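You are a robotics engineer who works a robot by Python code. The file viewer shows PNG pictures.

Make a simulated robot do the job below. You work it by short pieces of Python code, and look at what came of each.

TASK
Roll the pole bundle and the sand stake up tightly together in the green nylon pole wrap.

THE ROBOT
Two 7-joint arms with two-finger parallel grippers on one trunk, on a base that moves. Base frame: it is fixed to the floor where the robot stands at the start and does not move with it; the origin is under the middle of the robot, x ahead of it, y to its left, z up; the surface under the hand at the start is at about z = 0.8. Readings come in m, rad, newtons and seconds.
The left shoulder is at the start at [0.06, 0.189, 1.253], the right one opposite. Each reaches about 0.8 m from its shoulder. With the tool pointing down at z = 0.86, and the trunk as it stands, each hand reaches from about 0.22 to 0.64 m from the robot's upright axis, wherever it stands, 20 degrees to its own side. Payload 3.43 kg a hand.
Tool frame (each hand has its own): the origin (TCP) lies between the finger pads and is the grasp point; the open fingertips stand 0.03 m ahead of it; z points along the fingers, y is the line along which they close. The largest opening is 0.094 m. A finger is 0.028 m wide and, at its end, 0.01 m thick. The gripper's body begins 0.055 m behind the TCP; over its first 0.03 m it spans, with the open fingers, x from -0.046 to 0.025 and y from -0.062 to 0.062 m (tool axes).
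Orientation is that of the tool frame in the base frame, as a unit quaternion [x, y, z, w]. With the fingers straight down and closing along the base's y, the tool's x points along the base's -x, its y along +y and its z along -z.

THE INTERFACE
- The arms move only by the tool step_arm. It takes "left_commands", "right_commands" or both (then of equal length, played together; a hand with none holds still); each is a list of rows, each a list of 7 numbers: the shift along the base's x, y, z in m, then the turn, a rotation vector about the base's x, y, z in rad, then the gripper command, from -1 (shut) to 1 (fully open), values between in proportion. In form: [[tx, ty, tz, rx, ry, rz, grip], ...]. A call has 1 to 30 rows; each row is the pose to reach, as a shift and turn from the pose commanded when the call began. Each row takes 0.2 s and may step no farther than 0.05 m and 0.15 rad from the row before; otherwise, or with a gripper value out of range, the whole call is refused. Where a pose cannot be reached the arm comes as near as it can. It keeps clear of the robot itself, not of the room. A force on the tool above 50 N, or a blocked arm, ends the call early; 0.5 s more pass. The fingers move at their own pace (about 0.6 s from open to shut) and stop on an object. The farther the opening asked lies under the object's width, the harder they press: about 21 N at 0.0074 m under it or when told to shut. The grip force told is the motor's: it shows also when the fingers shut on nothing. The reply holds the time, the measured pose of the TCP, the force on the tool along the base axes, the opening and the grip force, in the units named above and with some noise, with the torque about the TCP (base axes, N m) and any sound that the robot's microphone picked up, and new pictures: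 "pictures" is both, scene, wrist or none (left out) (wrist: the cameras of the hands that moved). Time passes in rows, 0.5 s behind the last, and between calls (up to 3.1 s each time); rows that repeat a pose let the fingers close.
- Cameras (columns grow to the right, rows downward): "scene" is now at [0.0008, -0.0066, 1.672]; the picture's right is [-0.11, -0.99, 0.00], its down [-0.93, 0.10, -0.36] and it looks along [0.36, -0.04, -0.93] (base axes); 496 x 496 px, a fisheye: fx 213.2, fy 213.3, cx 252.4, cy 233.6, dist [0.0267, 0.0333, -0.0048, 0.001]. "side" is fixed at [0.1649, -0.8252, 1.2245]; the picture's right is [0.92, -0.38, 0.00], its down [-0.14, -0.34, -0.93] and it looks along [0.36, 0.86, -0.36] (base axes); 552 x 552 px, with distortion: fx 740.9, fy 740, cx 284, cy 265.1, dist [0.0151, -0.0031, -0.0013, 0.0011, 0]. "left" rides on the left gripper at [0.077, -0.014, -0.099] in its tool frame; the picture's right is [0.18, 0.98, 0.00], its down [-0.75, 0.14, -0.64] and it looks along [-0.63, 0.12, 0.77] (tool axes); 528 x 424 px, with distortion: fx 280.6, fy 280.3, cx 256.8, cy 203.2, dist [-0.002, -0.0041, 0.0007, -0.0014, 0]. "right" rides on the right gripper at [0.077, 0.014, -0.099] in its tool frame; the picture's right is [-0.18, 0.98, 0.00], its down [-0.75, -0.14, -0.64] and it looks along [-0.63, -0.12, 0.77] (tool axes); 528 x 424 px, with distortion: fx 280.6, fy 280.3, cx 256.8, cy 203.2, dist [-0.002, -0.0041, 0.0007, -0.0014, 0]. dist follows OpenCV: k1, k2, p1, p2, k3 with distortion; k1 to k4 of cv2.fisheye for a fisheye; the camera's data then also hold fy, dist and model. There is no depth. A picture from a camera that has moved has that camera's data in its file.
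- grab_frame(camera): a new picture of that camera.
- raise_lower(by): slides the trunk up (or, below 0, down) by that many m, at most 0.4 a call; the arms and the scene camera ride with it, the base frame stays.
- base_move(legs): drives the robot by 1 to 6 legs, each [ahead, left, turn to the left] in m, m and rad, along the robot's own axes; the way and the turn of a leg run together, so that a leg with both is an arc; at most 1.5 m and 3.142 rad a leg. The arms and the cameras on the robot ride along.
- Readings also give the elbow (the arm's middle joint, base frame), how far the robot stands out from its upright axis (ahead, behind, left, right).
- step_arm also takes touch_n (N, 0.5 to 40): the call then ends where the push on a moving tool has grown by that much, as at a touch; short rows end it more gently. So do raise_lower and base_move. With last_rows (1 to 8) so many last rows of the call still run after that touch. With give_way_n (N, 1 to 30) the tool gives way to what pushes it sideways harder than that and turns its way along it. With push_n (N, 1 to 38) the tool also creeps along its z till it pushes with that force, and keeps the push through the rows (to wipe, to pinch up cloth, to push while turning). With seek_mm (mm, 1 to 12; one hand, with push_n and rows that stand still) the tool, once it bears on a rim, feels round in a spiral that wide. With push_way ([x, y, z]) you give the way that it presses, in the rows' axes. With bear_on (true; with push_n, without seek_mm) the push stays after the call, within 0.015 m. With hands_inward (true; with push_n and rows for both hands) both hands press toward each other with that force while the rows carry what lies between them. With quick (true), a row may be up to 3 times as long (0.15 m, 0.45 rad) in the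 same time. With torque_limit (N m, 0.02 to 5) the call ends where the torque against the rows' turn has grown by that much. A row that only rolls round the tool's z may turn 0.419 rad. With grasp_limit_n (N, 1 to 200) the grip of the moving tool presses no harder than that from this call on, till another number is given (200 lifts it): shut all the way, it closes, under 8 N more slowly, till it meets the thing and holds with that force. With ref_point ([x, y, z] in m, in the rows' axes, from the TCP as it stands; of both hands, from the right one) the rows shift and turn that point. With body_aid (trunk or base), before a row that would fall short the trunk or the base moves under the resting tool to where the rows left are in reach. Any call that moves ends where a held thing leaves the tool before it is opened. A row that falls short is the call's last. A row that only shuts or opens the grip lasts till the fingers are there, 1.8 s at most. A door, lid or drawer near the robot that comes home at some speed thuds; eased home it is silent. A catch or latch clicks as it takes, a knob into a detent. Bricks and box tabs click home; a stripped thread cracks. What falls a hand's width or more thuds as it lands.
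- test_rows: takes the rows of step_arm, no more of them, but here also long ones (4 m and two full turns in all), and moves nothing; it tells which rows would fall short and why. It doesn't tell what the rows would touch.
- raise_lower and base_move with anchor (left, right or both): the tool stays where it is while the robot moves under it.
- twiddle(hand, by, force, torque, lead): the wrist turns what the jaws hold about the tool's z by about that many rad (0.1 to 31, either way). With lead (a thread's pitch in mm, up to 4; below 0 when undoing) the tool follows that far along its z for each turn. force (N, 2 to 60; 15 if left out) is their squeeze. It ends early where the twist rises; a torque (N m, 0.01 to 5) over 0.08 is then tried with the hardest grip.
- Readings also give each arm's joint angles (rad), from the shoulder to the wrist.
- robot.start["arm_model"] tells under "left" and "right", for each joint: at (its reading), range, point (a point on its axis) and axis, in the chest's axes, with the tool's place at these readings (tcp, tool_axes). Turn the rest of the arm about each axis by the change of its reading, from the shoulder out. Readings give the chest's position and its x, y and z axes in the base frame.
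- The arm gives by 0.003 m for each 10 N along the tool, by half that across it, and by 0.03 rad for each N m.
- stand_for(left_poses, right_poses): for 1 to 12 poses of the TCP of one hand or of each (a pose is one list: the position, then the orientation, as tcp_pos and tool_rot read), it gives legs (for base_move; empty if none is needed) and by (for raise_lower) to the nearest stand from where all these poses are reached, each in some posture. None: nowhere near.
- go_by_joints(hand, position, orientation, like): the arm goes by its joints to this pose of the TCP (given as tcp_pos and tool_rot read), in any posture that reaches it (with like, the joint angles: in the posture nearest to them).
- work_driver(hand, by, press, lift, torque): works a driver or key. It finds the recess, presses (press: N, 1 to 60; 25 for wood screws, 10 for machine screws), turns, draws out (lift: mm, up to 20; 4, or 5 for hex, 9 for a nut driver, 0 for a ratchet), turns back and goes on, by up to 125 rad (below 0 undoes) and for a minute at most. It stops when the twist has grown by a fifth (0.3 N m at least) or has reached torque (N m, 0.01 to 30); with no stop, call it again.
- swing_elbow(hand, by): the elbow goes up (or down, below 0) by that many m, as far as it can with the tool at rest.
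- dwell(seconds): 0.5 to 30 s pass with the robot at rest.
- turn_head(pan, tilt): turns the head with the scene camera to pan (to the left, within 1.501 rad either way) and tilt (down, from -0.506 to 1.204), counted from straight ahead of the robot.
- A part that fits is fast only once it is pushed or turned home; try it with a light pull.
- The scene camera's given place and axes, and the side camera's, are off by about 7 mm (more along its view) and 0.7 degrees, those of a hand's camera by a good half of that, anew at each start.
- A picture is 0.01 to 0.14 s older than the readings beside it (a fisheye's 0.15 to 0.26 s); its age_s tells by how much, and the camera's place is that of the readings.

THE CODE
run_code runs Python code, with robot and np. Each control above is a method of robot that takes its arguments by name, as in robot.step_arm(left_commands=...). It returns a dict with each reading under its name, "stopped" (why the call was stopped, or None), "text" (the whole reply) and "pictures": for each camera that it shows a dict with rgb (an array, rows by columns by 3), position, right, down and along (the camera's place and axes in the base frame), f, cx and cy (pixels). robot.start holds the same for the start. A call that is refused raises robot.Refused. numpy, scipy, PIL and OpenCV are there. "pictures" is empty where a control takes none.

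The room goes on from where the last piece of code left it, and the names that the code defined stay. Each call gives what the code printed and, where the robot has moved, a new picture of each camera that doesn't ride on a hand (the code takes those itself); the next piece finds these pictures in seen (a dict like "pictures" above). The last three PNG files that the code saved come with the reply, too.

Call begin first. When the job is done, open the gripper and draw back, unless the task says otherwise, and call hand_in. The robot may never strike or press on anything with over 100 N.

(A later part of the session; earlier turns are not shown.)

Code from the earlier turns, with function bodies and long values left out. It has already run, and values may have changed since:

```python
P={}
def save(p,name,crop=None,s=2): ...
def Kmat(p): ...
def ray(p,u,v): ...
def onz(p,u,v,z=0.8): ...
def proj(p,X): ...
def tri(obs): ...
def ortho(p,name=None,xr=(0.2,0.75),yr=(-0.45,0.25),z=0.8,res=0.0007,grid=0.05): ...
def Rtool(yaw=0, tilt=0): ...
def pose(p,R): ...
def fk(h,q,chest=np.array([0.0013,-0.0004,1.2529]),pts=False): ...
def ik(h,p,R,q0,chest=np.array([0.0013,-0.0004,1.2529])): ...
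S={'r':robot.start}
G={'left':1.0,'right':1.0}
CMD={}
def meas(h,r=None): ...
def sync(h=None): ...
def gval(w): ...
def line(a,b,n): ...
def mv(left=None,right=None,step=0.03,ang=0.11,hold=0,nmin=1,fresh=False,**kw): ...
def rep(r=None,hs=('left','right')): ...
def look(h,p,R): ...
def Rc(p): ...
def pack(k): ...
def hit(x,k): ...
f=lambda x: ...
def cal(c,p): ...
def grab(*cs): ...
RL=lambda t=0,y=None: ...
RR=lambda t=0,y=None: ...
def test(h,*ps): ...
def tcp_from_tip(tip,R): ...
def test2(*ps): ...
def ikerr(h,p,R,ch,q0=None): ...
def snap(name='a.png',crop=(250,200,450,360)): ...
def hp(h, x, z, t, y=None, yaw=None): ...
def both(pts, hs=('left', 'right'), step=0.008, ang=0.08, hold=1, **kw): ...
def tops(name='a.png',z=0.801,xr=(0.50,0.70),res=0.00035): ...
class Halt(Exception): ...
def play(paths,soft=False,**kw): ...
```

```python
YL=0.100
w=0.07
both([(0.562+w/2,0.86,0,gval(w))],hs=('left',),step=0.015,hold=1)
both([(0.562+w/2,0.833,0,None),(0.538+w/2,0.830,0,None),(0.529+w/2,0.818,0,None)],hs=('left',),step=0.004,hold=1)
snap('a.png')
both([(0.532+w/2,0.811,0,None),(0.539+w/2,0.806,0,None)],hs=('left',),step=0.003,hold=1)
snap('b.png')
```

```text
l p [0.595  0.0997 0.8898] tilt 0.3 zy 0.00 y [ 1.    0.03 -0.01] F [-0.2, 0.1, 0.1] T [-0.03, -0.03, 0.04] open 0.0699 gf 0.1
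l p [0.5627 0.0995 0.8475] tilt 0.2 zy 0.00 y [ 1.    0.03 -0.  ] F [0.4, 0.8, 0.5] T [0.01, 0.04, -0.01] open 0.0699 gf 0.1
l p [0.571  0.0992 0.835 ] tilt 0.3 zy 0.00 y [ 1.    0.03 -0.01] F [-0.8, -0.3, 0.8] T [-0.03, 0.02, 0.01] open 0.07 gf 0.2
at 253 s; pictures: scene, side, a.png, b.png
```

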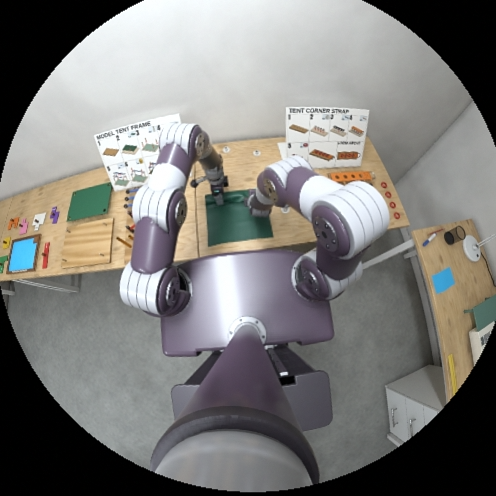

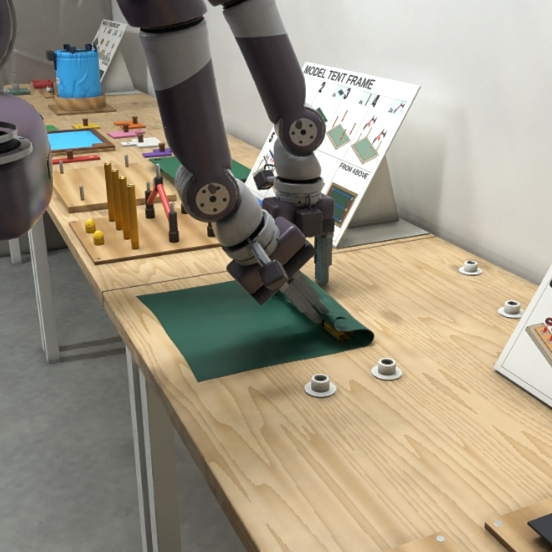

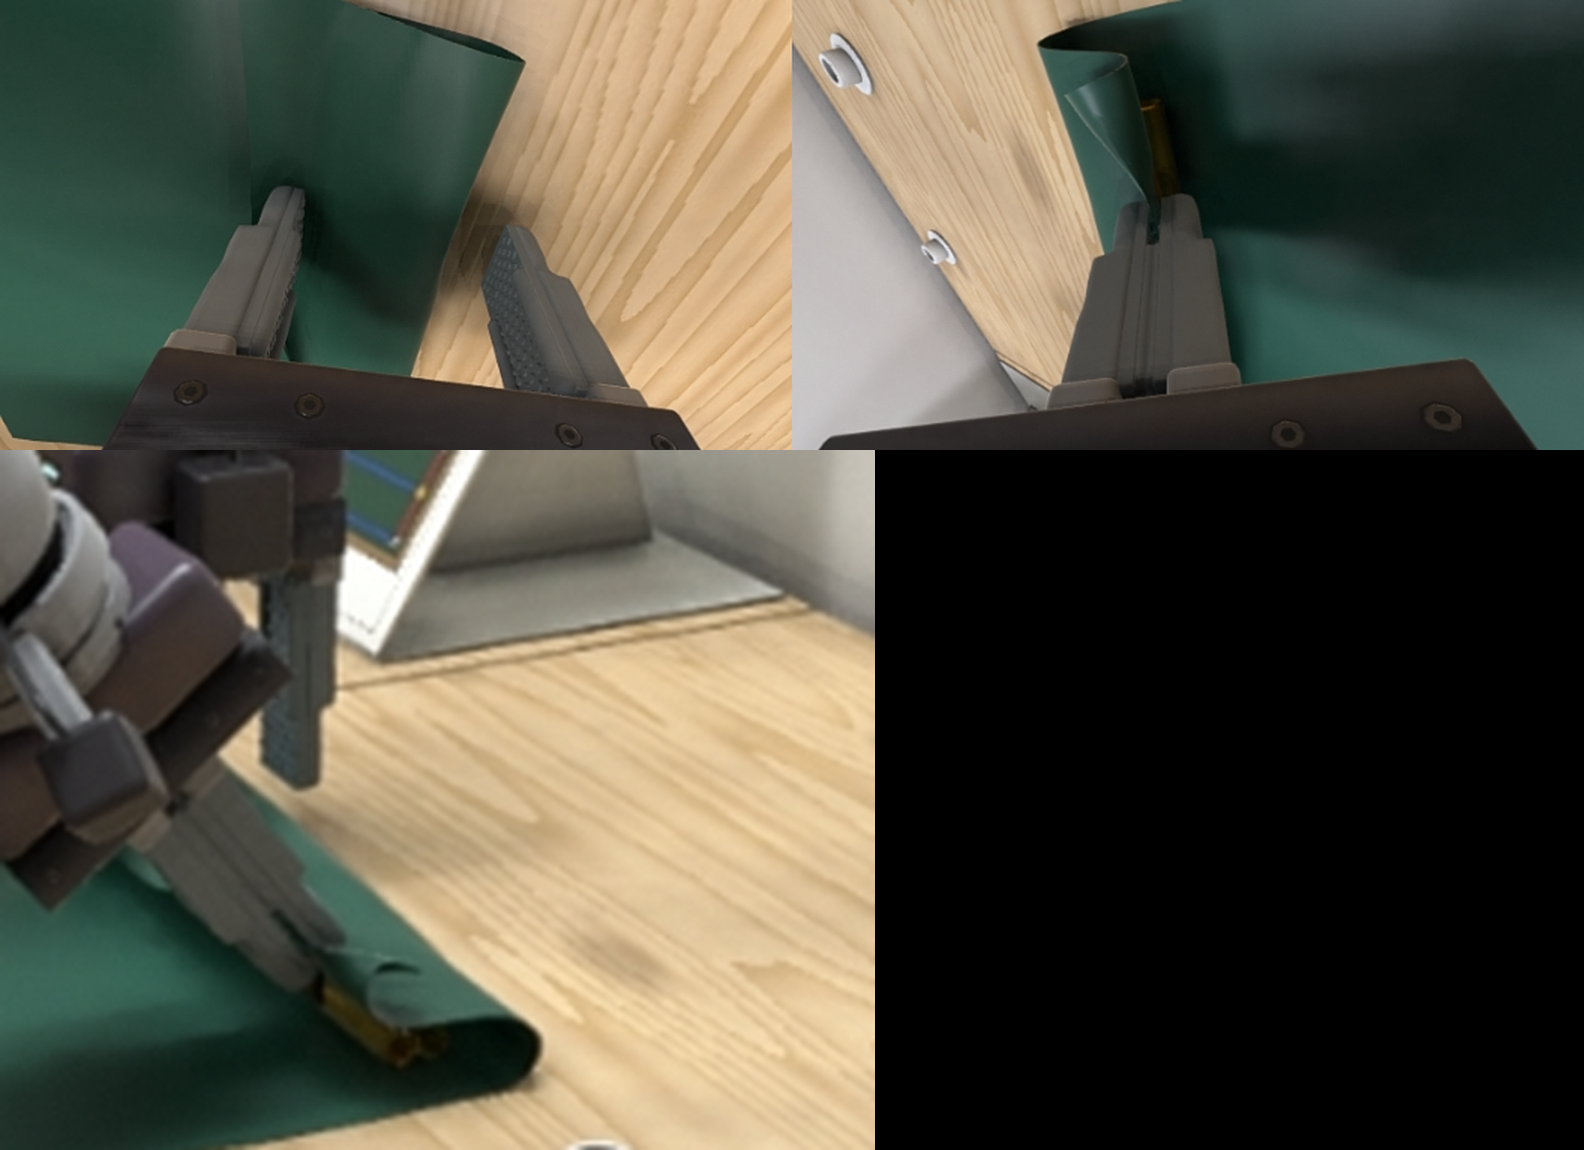

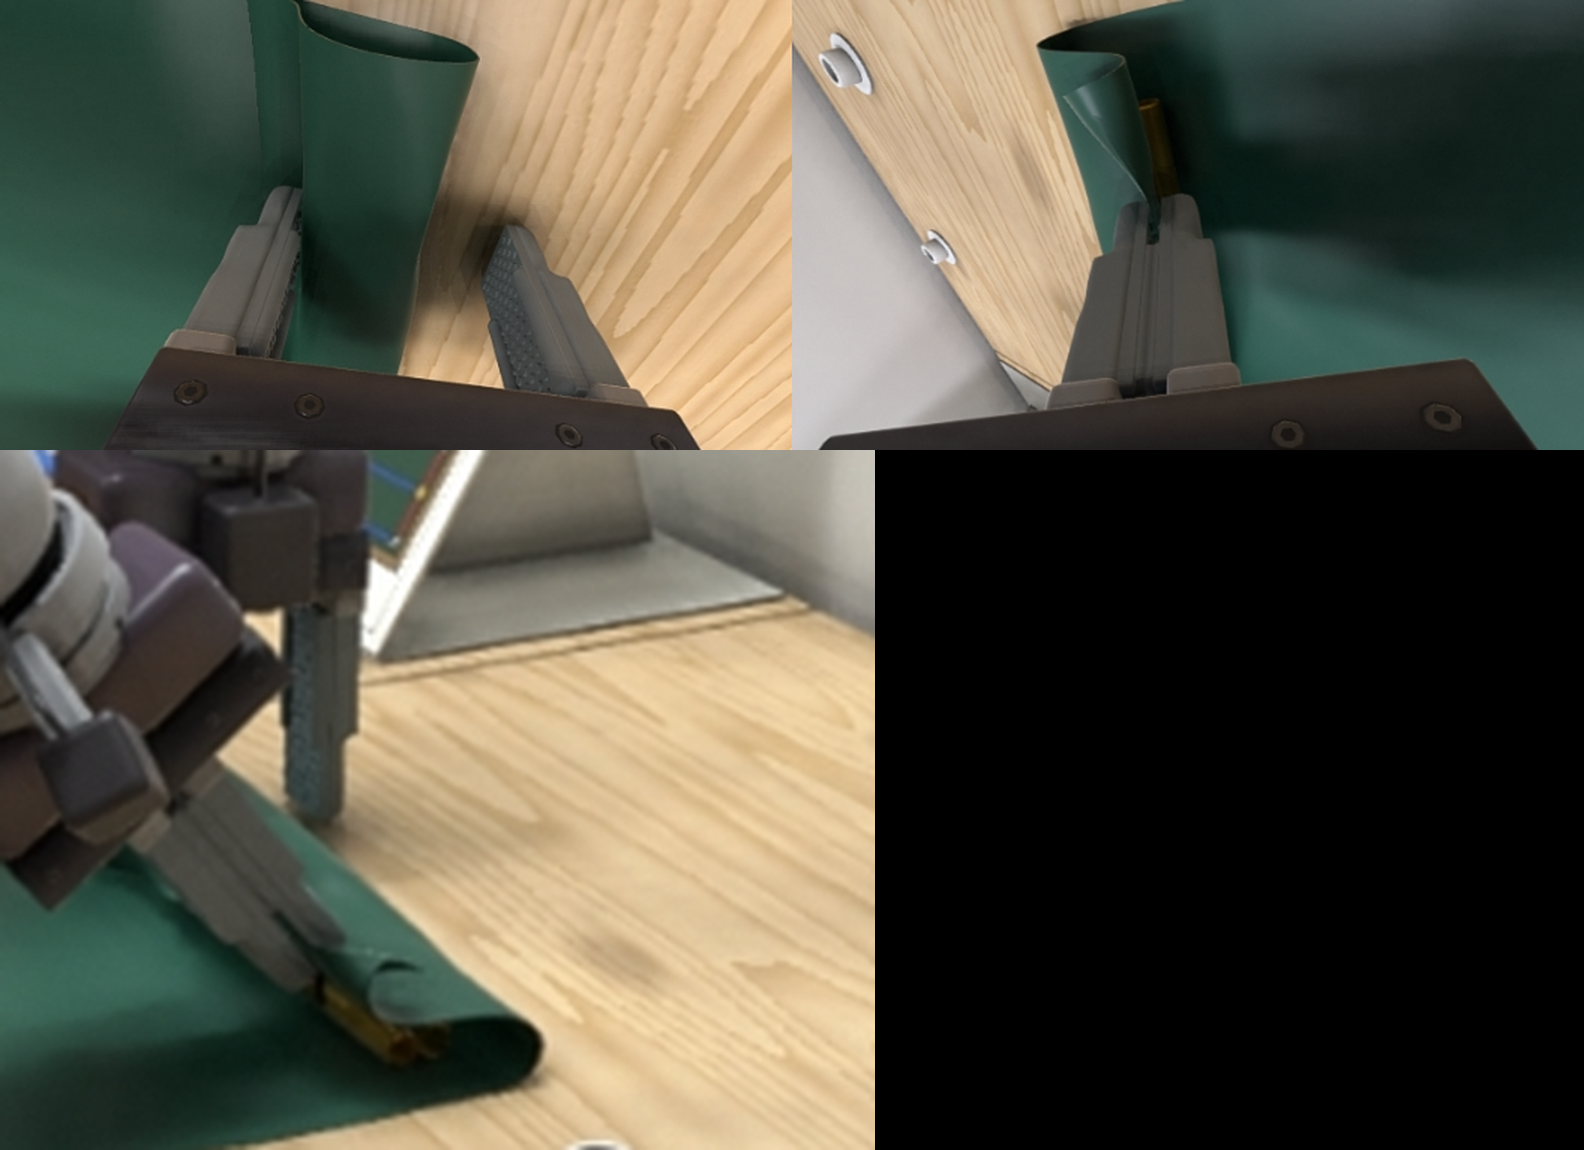

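```python
def close_on(hs,xc,z,w1,lim=12,t=0,n=5):
    # close from the present opening to w1 while the tip centre goes to xc, then squeeze
    paths={}
    for h in hs:
        w0=(G[h]+1)*0.047; p1,R1=hp(h,xc,z,t); a=(CMD[h][0],CMD[h][1],G[h])
        nn=n
        L=line(a,(p1,R1,G[h]),nn)+[(p1,R1,0)]
        ws=[w0]+[w0+(w1-w0)*k/nn for k in range(1,nn+1)]
        paths[h]=[(p,R,gval(w)) for (p,R,_),w in zip(L,ws)]+[(p1,R1,-1)]*4
    return play(paths,grasp_limit_n=lim)
close_on(('left',),0.5605,0.805,0.044)
both([(0.534,0.824,-38,gval(0.016))],hs=('right',),step=0.002,hold=2)
both([(0.515,0.845,-38,gval(0.02)),(0.525,0.88,-25,gval(0.06))],hs=('right',),step=0.008,hold=0)
YR_=-0.040
both([(0.565,0.89,-8,gval(w)),(0.562+w/2,0.87,0,None)],hs=('right',),step=0.012,hold=1,ang=0.06)
snap('a.png')
```

```text
l p [0.5558 0.1001 0.8347] tilt 0.2 zy -0.00 y [ 1.    0.03 -0.  ] F [0.2, 0.0, 3.2] T [-0.07, 0.0, 0.02] open 0.0384 gf 11.9
r p [ 0.5169 -0.0471  0.8467] tilt -38.1 zy 0.01 y [-0.79 -0.02 -0.62] F [0.9, -0.6, -0.1] T [0.0, -0.01, 0.02] open 0.0158 gf 0.3
r p [ 0.5133 -0.0466  0.9065] tilt -25.3 zy 0.01 y [-0.9  -0.03 -0.43] F [0.1, 0.2, 0.4] T [0.04, 0.03, 0.0] open 0.0601 gf 0.0
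r p [ 0.5983 -0.0424  0.8997] tilt -0.1 zy 0.00 y [-1.   -0.03 -0.  ] F [-0.1, 1.1, 0.3] T [-0.02, -0.01, 0.0] open 0.0702 gf 0.1
at 266 s; pictures: scene, side, a.png
```

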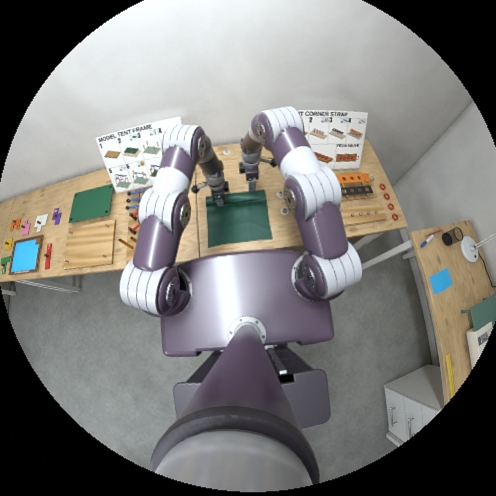

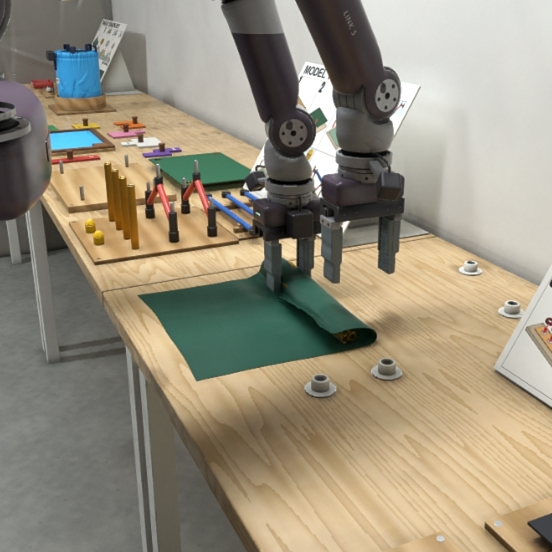

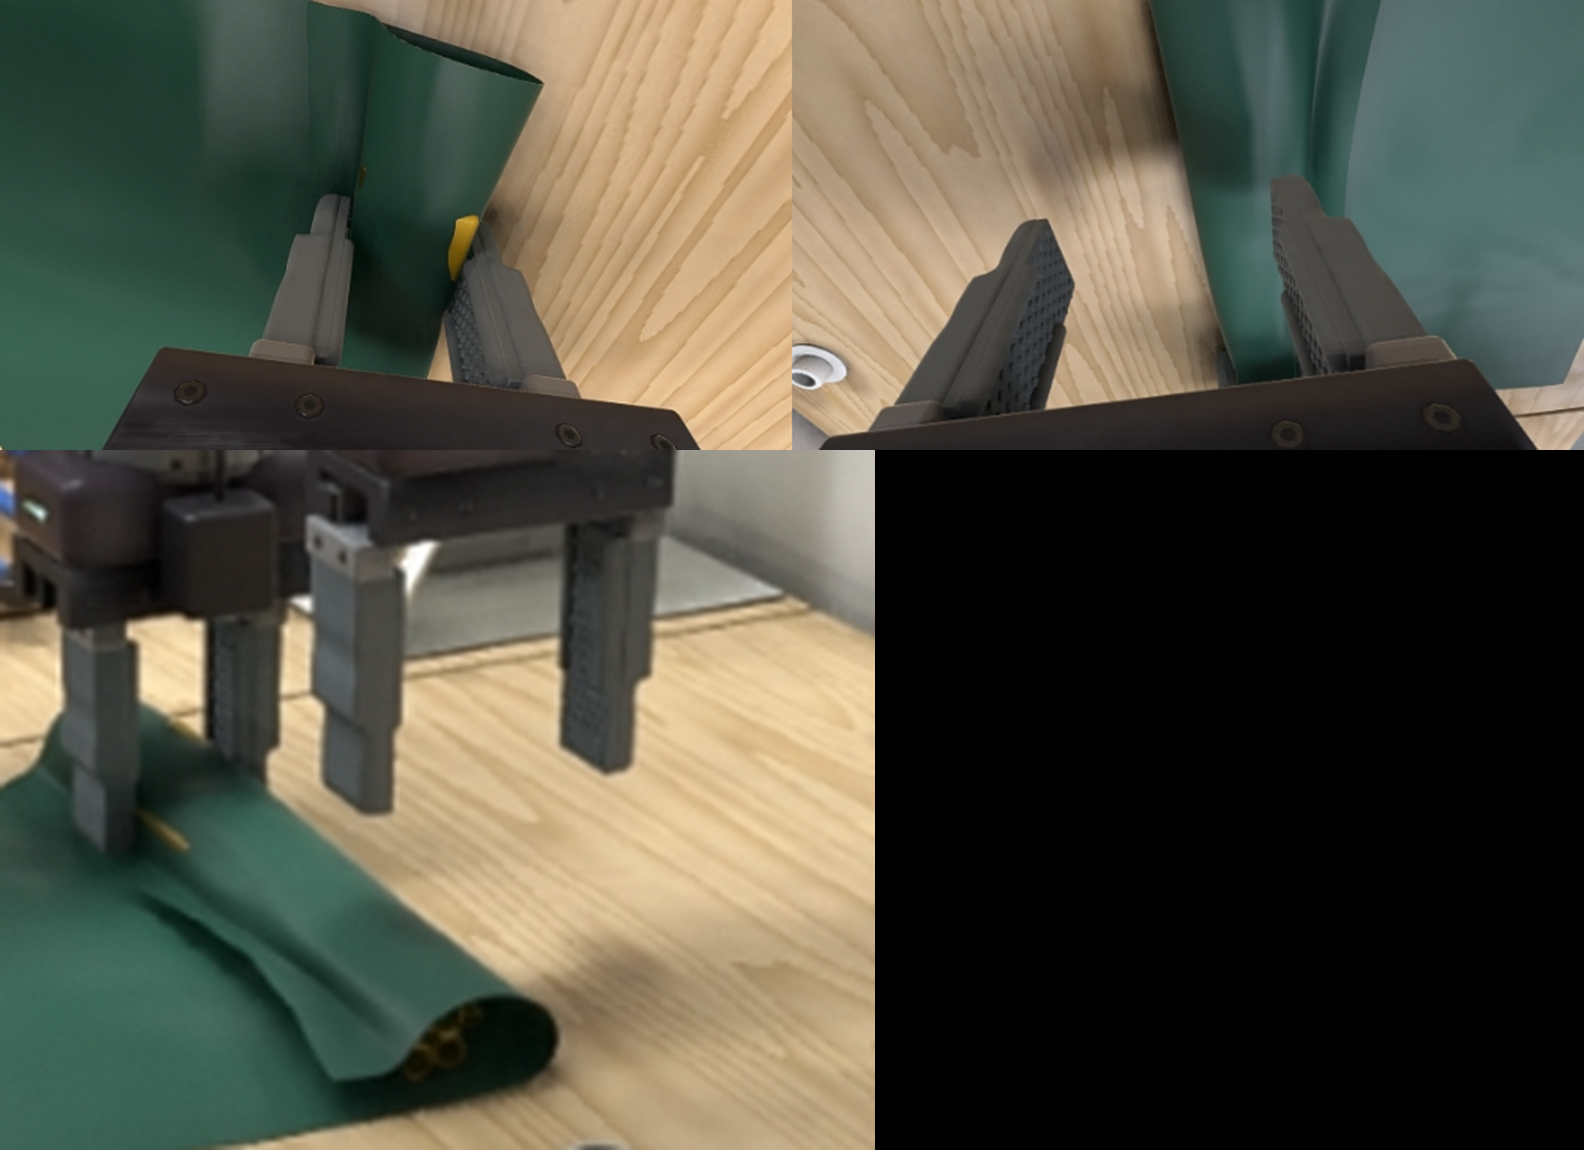

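```python
mv(left=(CMD['left'][0]+[-0.001,0,0.001],None,-1),hold=1,grasp_limit_n=7)
both([(0.560+w/2,0.834,0,None),(0.540+w/2,0.830,0,None),(0.534+w/2,0.820,0,None),(0.536+w/2,0.807,0,None)],hs=('right',),step=0.004,hold=1)
snap('a.png')
close_on(('right',),0.5595,0.807,0.044,lim=7)
snap('b.png')
```

```text
l p [0.5564 0.0981 0.8361] tilt 0.2 zy 0.00 y [ 1.    0.03 -0.  ] F [0.4, -0.6, -0.2] T [-0.09, 0.05, -0.06] open 0.0388 gf 6.4
r p [ 0.5724 -0.04    0.8374] tilt -0.1 zy 0.00 y [-1.   -0.03 -0.  ] F [-0.2, -0.1, 1.0] T [-0.03, 0.0, 0.0] open 0.0702 gf 0.0
r p [ 0.5613 -0.0395  0.8368] tilt -0.4 zy 0.00 y [-1.   -0.02 -0.01] F [1.6, 0.7, 0.4] T [-0.04, -0.03, -0.02] open 0.0399 gf 6.2
at 282 s; pictures: scene, side, a.png, b.png
```

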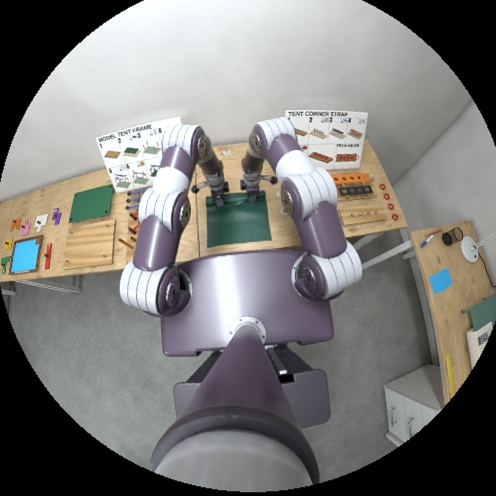

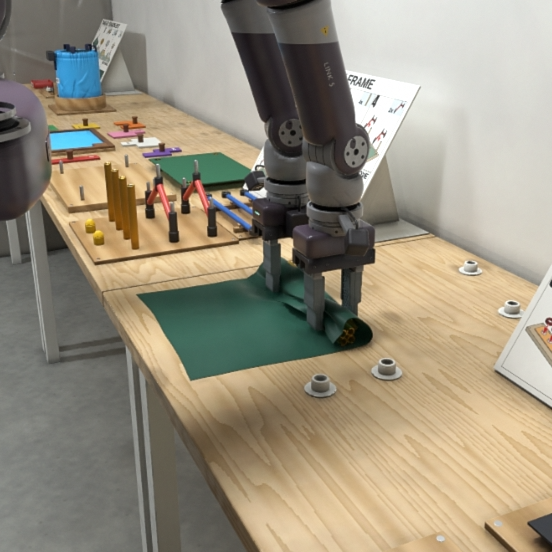

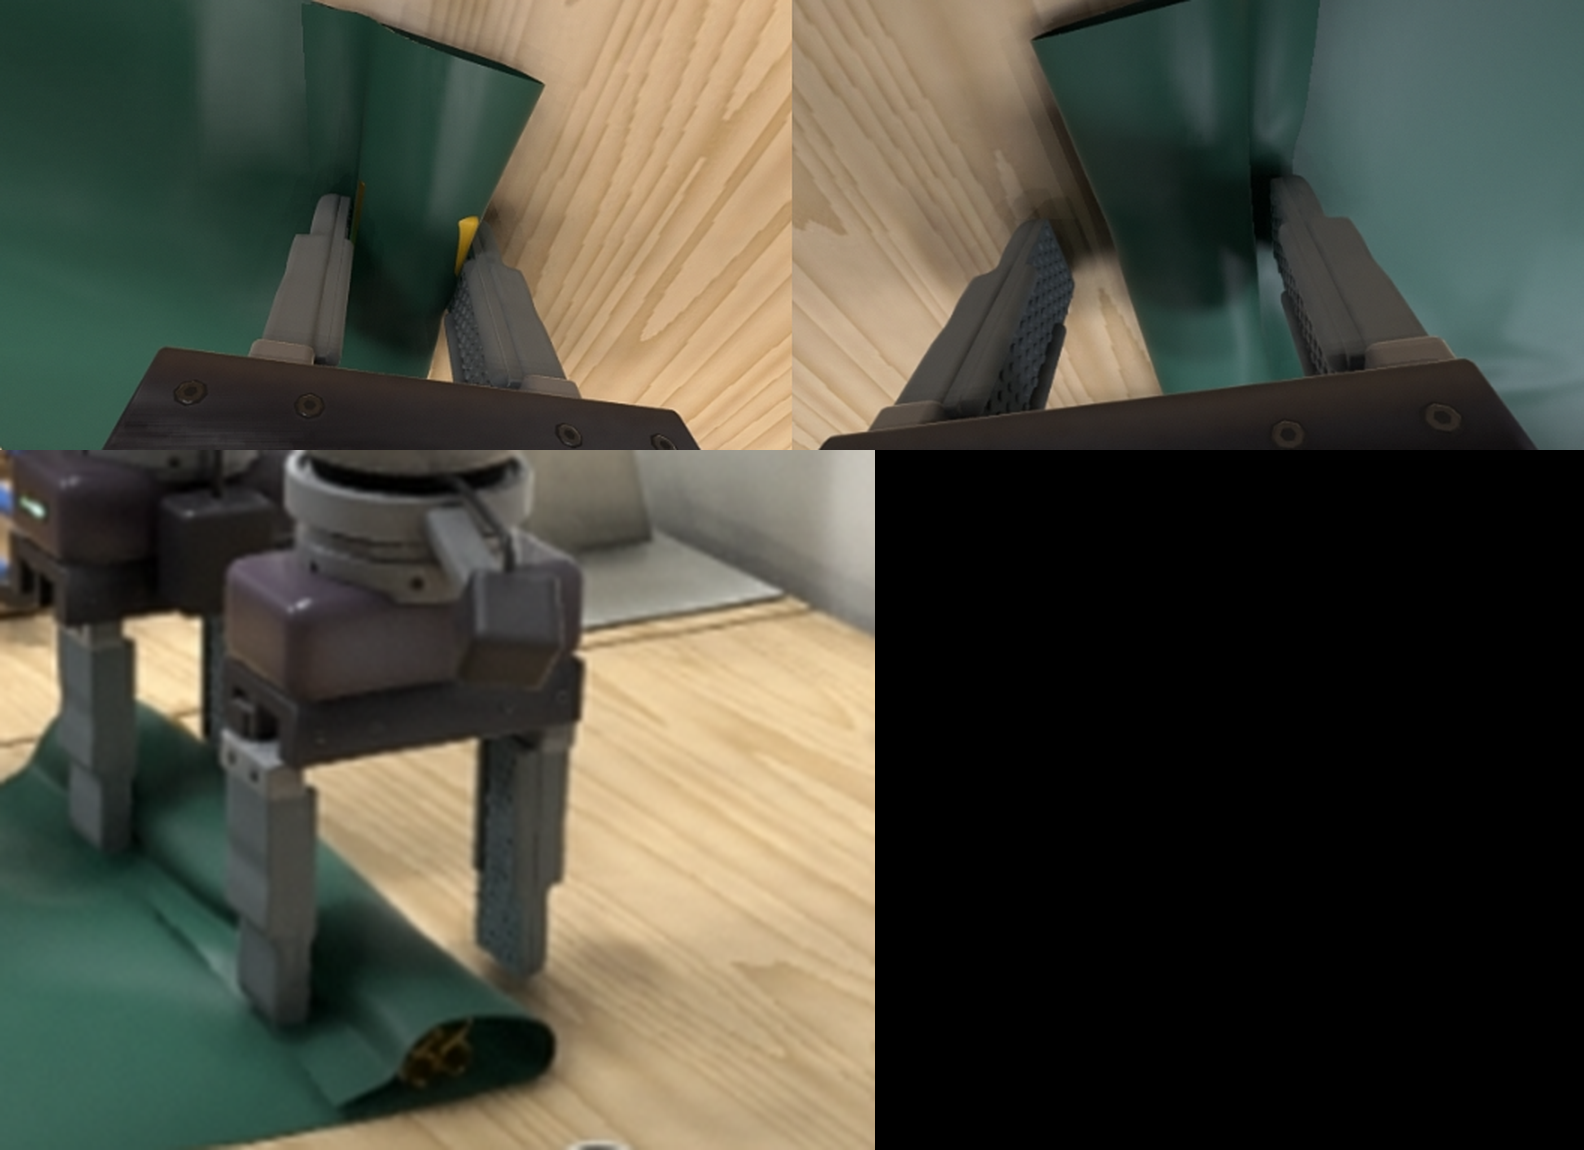

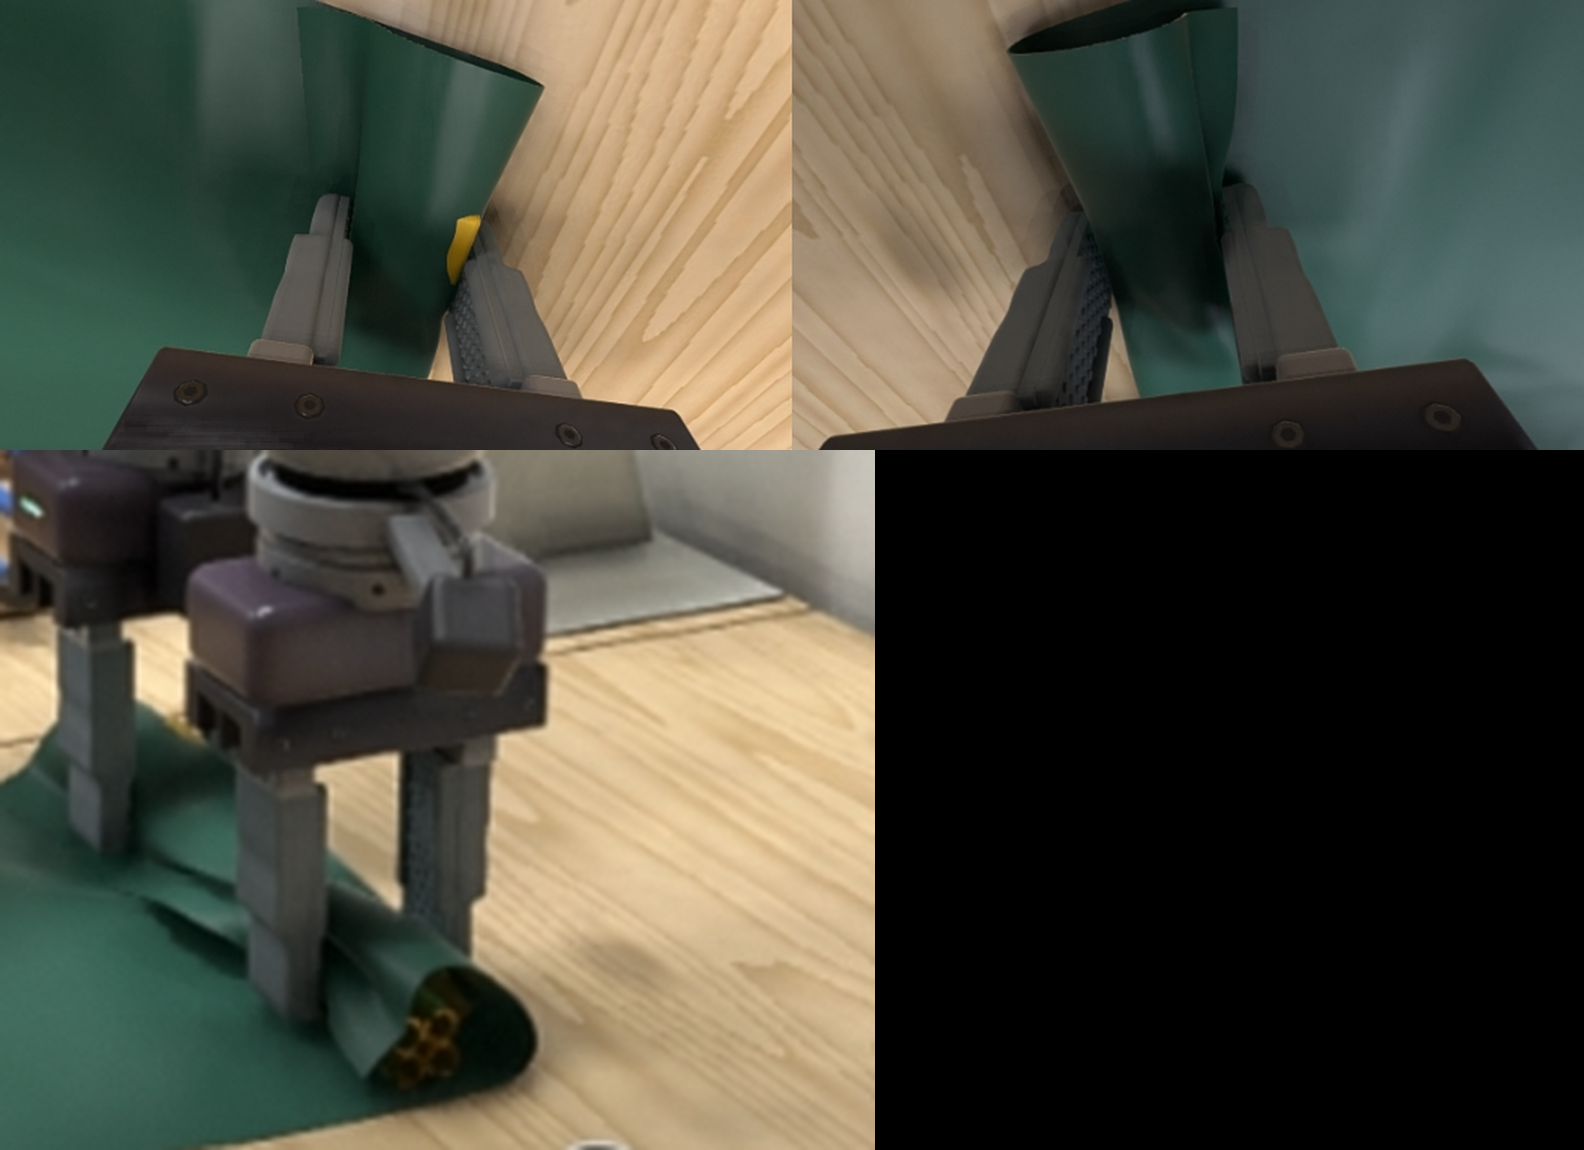

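```python
both([(0.562,0.809,0,gval(0.07))],hs=('right',),step=0.001,hold=1)
both([(0.562,0.850,0,None),(0.572+w/2,0.850,0,None)],hs=('right',),step=0.008,hold=0)
both([(0.572+w/2,0.835,0,None),(0.567+w/2,0.8275,0,None),(0.548+w/2,0.8265,0,None)],hs=('right',),step=0.003,hold=1)
snap('a.png')
both([(0.541+w/2,0.823,0,None),(0.5385+w/2,0.817,0,None),(0.5385+w/2,0.8035,0,None)],hs=('right',),step=0.002,hold=1)
snap('b.png')
```

```text
r p [ 0.5629 -0.039   0.8378] tilt -0.2 zy 0.00 y [-1.   -0.03 -0.  ] F [-0.9, 0.2, 0.5] T [0.0, 0.01, 0.0] open 0.0701 gf 0.1
r p [ 0.6071 -0.0398  0.8794] tilt -0.2 zy 0.00 y [-1.   -0.03 -0.  ] F [0.1, 0.2, 0.6] T [0.0, 0.01, 0.01] open 0.0701 gf 0.0
r p [ 0.5836 -0.0403  0.8561] tilt -0.3 zy 0.00 y [-1.   -0.03 -0.01] F [-0.2, -0.5, -0.1] T [-0.01, 0.0, 0.0] open 0.0701 gf 0.0
r p [ 0.5751 -0.0402  0.8339] tilt -0.2 zy 0.00 y [-1.   -0.03 -0.  ] F [0.2, -0.5, 0.8] T [-0.05, 0.03, -0.01] open 0.0701 gf 0.0
at 295 s; pictures: scene, side, a.png, b.png
```

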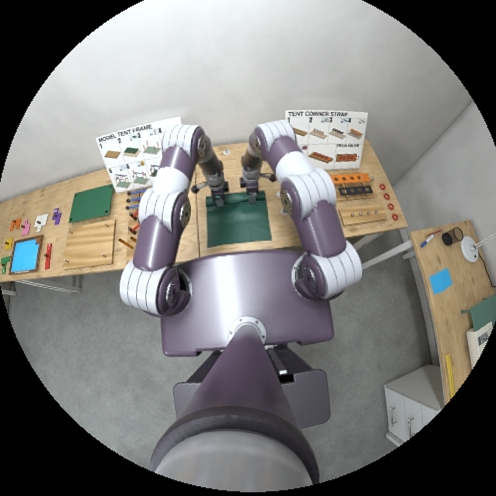

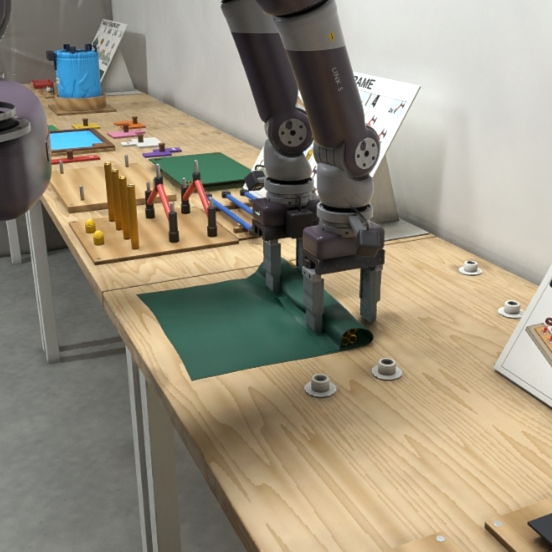

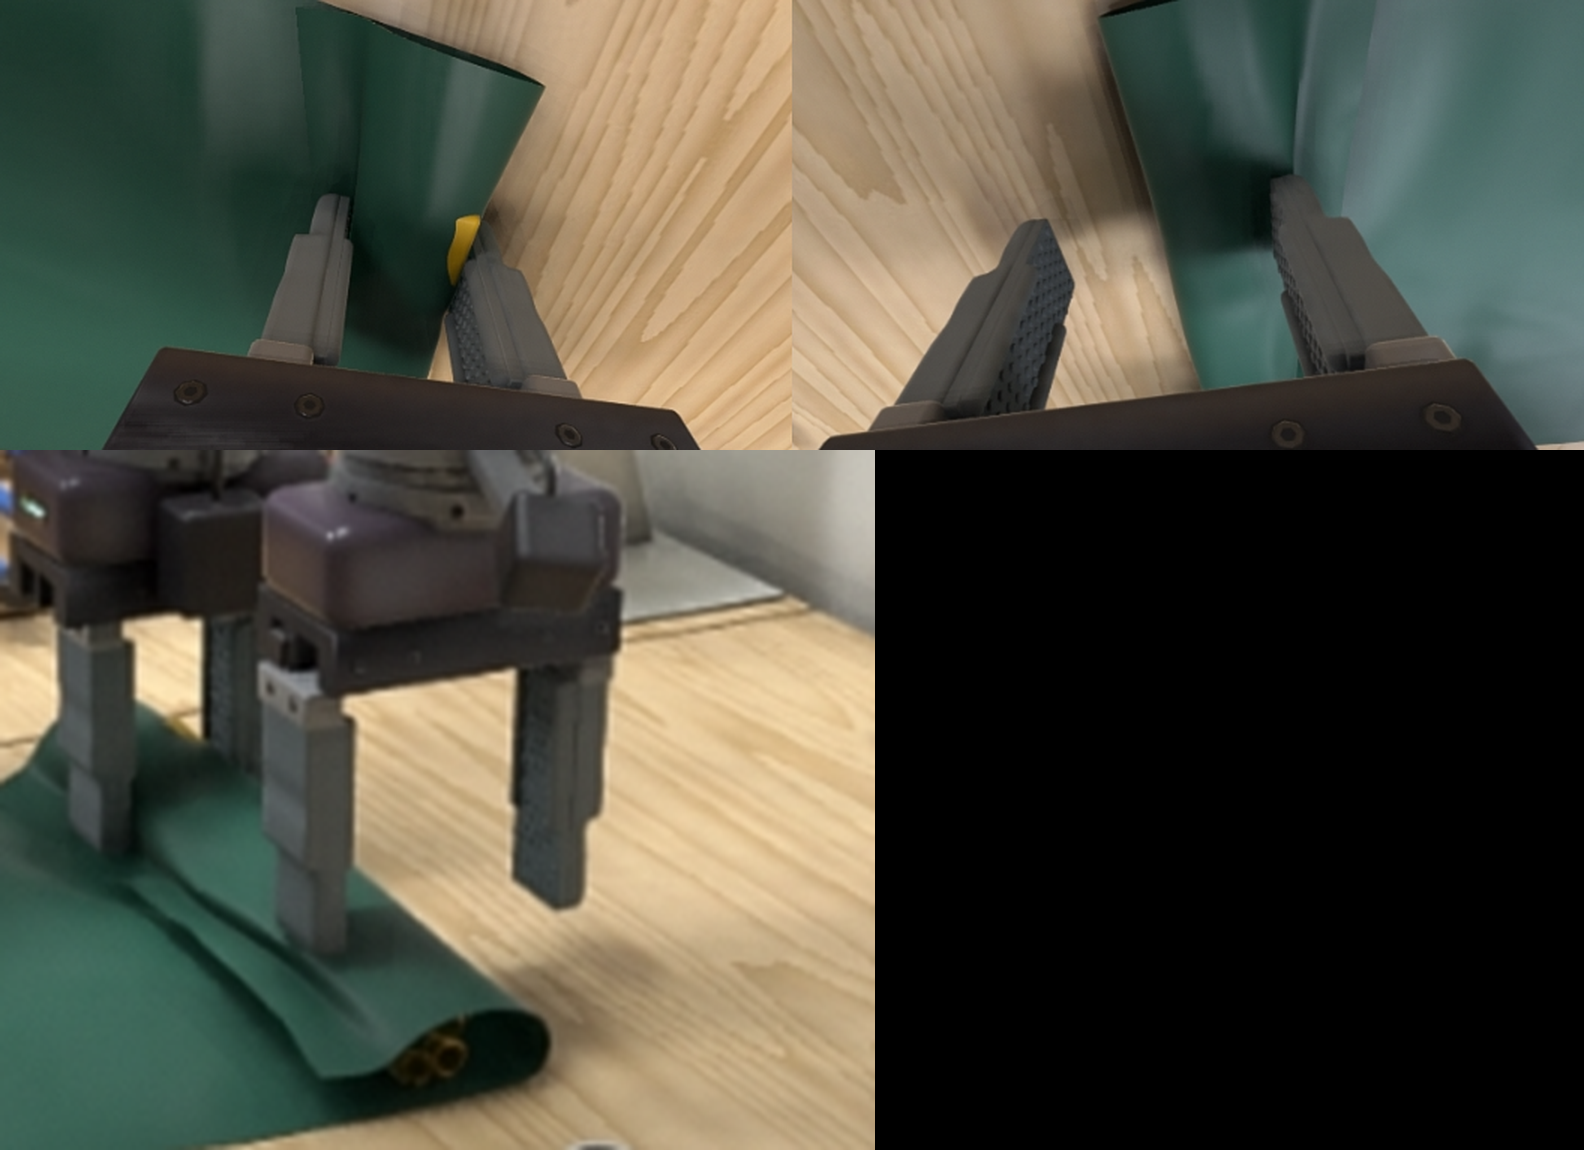

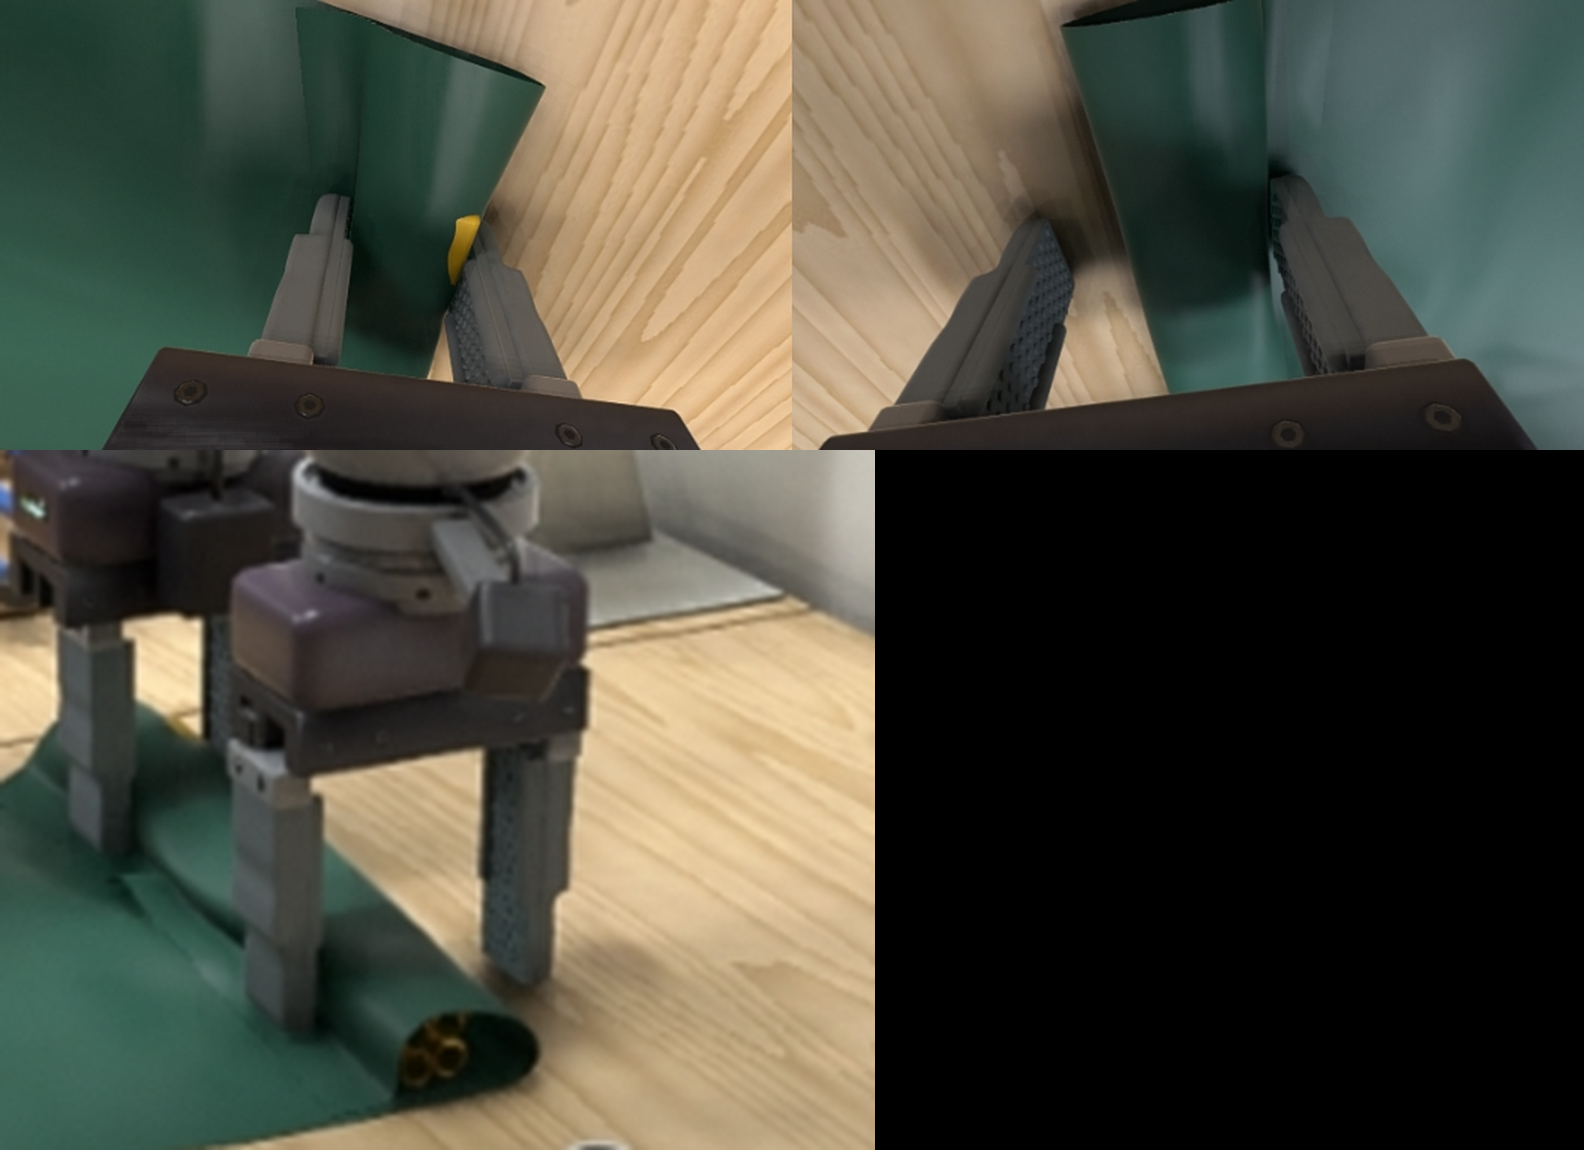

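```python
close_on(('right',),0.5595,0.804,0.044,lim=7,n=6)
snap('b.png')
def testtips(hs,pts):
    a={}
    for h in hs:
        p0,R0=CMD[h]
        a[h+'_commands']=[[*map(float,hp(h,x,z,t)[0]-p0),*map(float,(hp(h,x,z,t)[1]*R0.inv()).as_rotvec()),0] for x,z,t in pts]
    print(robot.test_rows(**a)['text'])
for xe in(0.58,0.60,0.62):
    testtips(('left','right'),[(0.565,0.82,-10),(0.57,0.825,-30),(xe,0.83,-50),(xe,0.83,-60),(xe,0.83,-65),(xe,0.83,-70)])
print(S['r']['chest position'],S['r']['left_joint angles'],S['r']['right_joint angles'])
```

```text
r p [ 0.5606 -0.0399  0.8334] tilt -0.0 zy 0.00 y [-1.   -0.03  0.  ] F [0.4, -1.3, 0.8] T [-0.03, 0.03, 0.0] open 0.0399 gf 6.6
left hand would fall short: row 6 (row 6: joint 3, 6 at its end (1 is at the shoulder); short by 0.005 m and 0.14 rad; another posture of the arm reaches the last pose; with body_aid the robot looks for a place from which the rows are in reach)
right hand would fall short: row 5, 6 (row 5: joint 3, 6 at its end (1 is at the shoulder); short by 0.003 m and 0.052 rad; another posture of the arm reaches the last pose; with body_aid the robot looks for a place from which the rows are in reach)
left hand would fall short: row 6 (row 6: joint 3, 6 at its end (1 is at the shoulder); short by 0.003 m and 0.087 rad; another posture of the arm reaches the last pose; with body_aid the robot looks for a place from which the rows are in reach)
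right hand would fall short: row 6 (row 6: joint 3, 6 at its end (1 is at the shoulder); short by 0.003 m and 0.087 rad; another posture of the arm reaches the last pose; with body_aid the robot looks for a place from which the rows are in reach)
every row is in reach
[0.0813, 0.0311, 1.219] [-0.279, 1.354, -0.206, 1.665, 0.005, 0.33, -1.267] [-0.274, 1.154, 0.22, 1.405, -0.002, 0.36, -1.325]
at 299 s; pictures: scene, side, b.png
```

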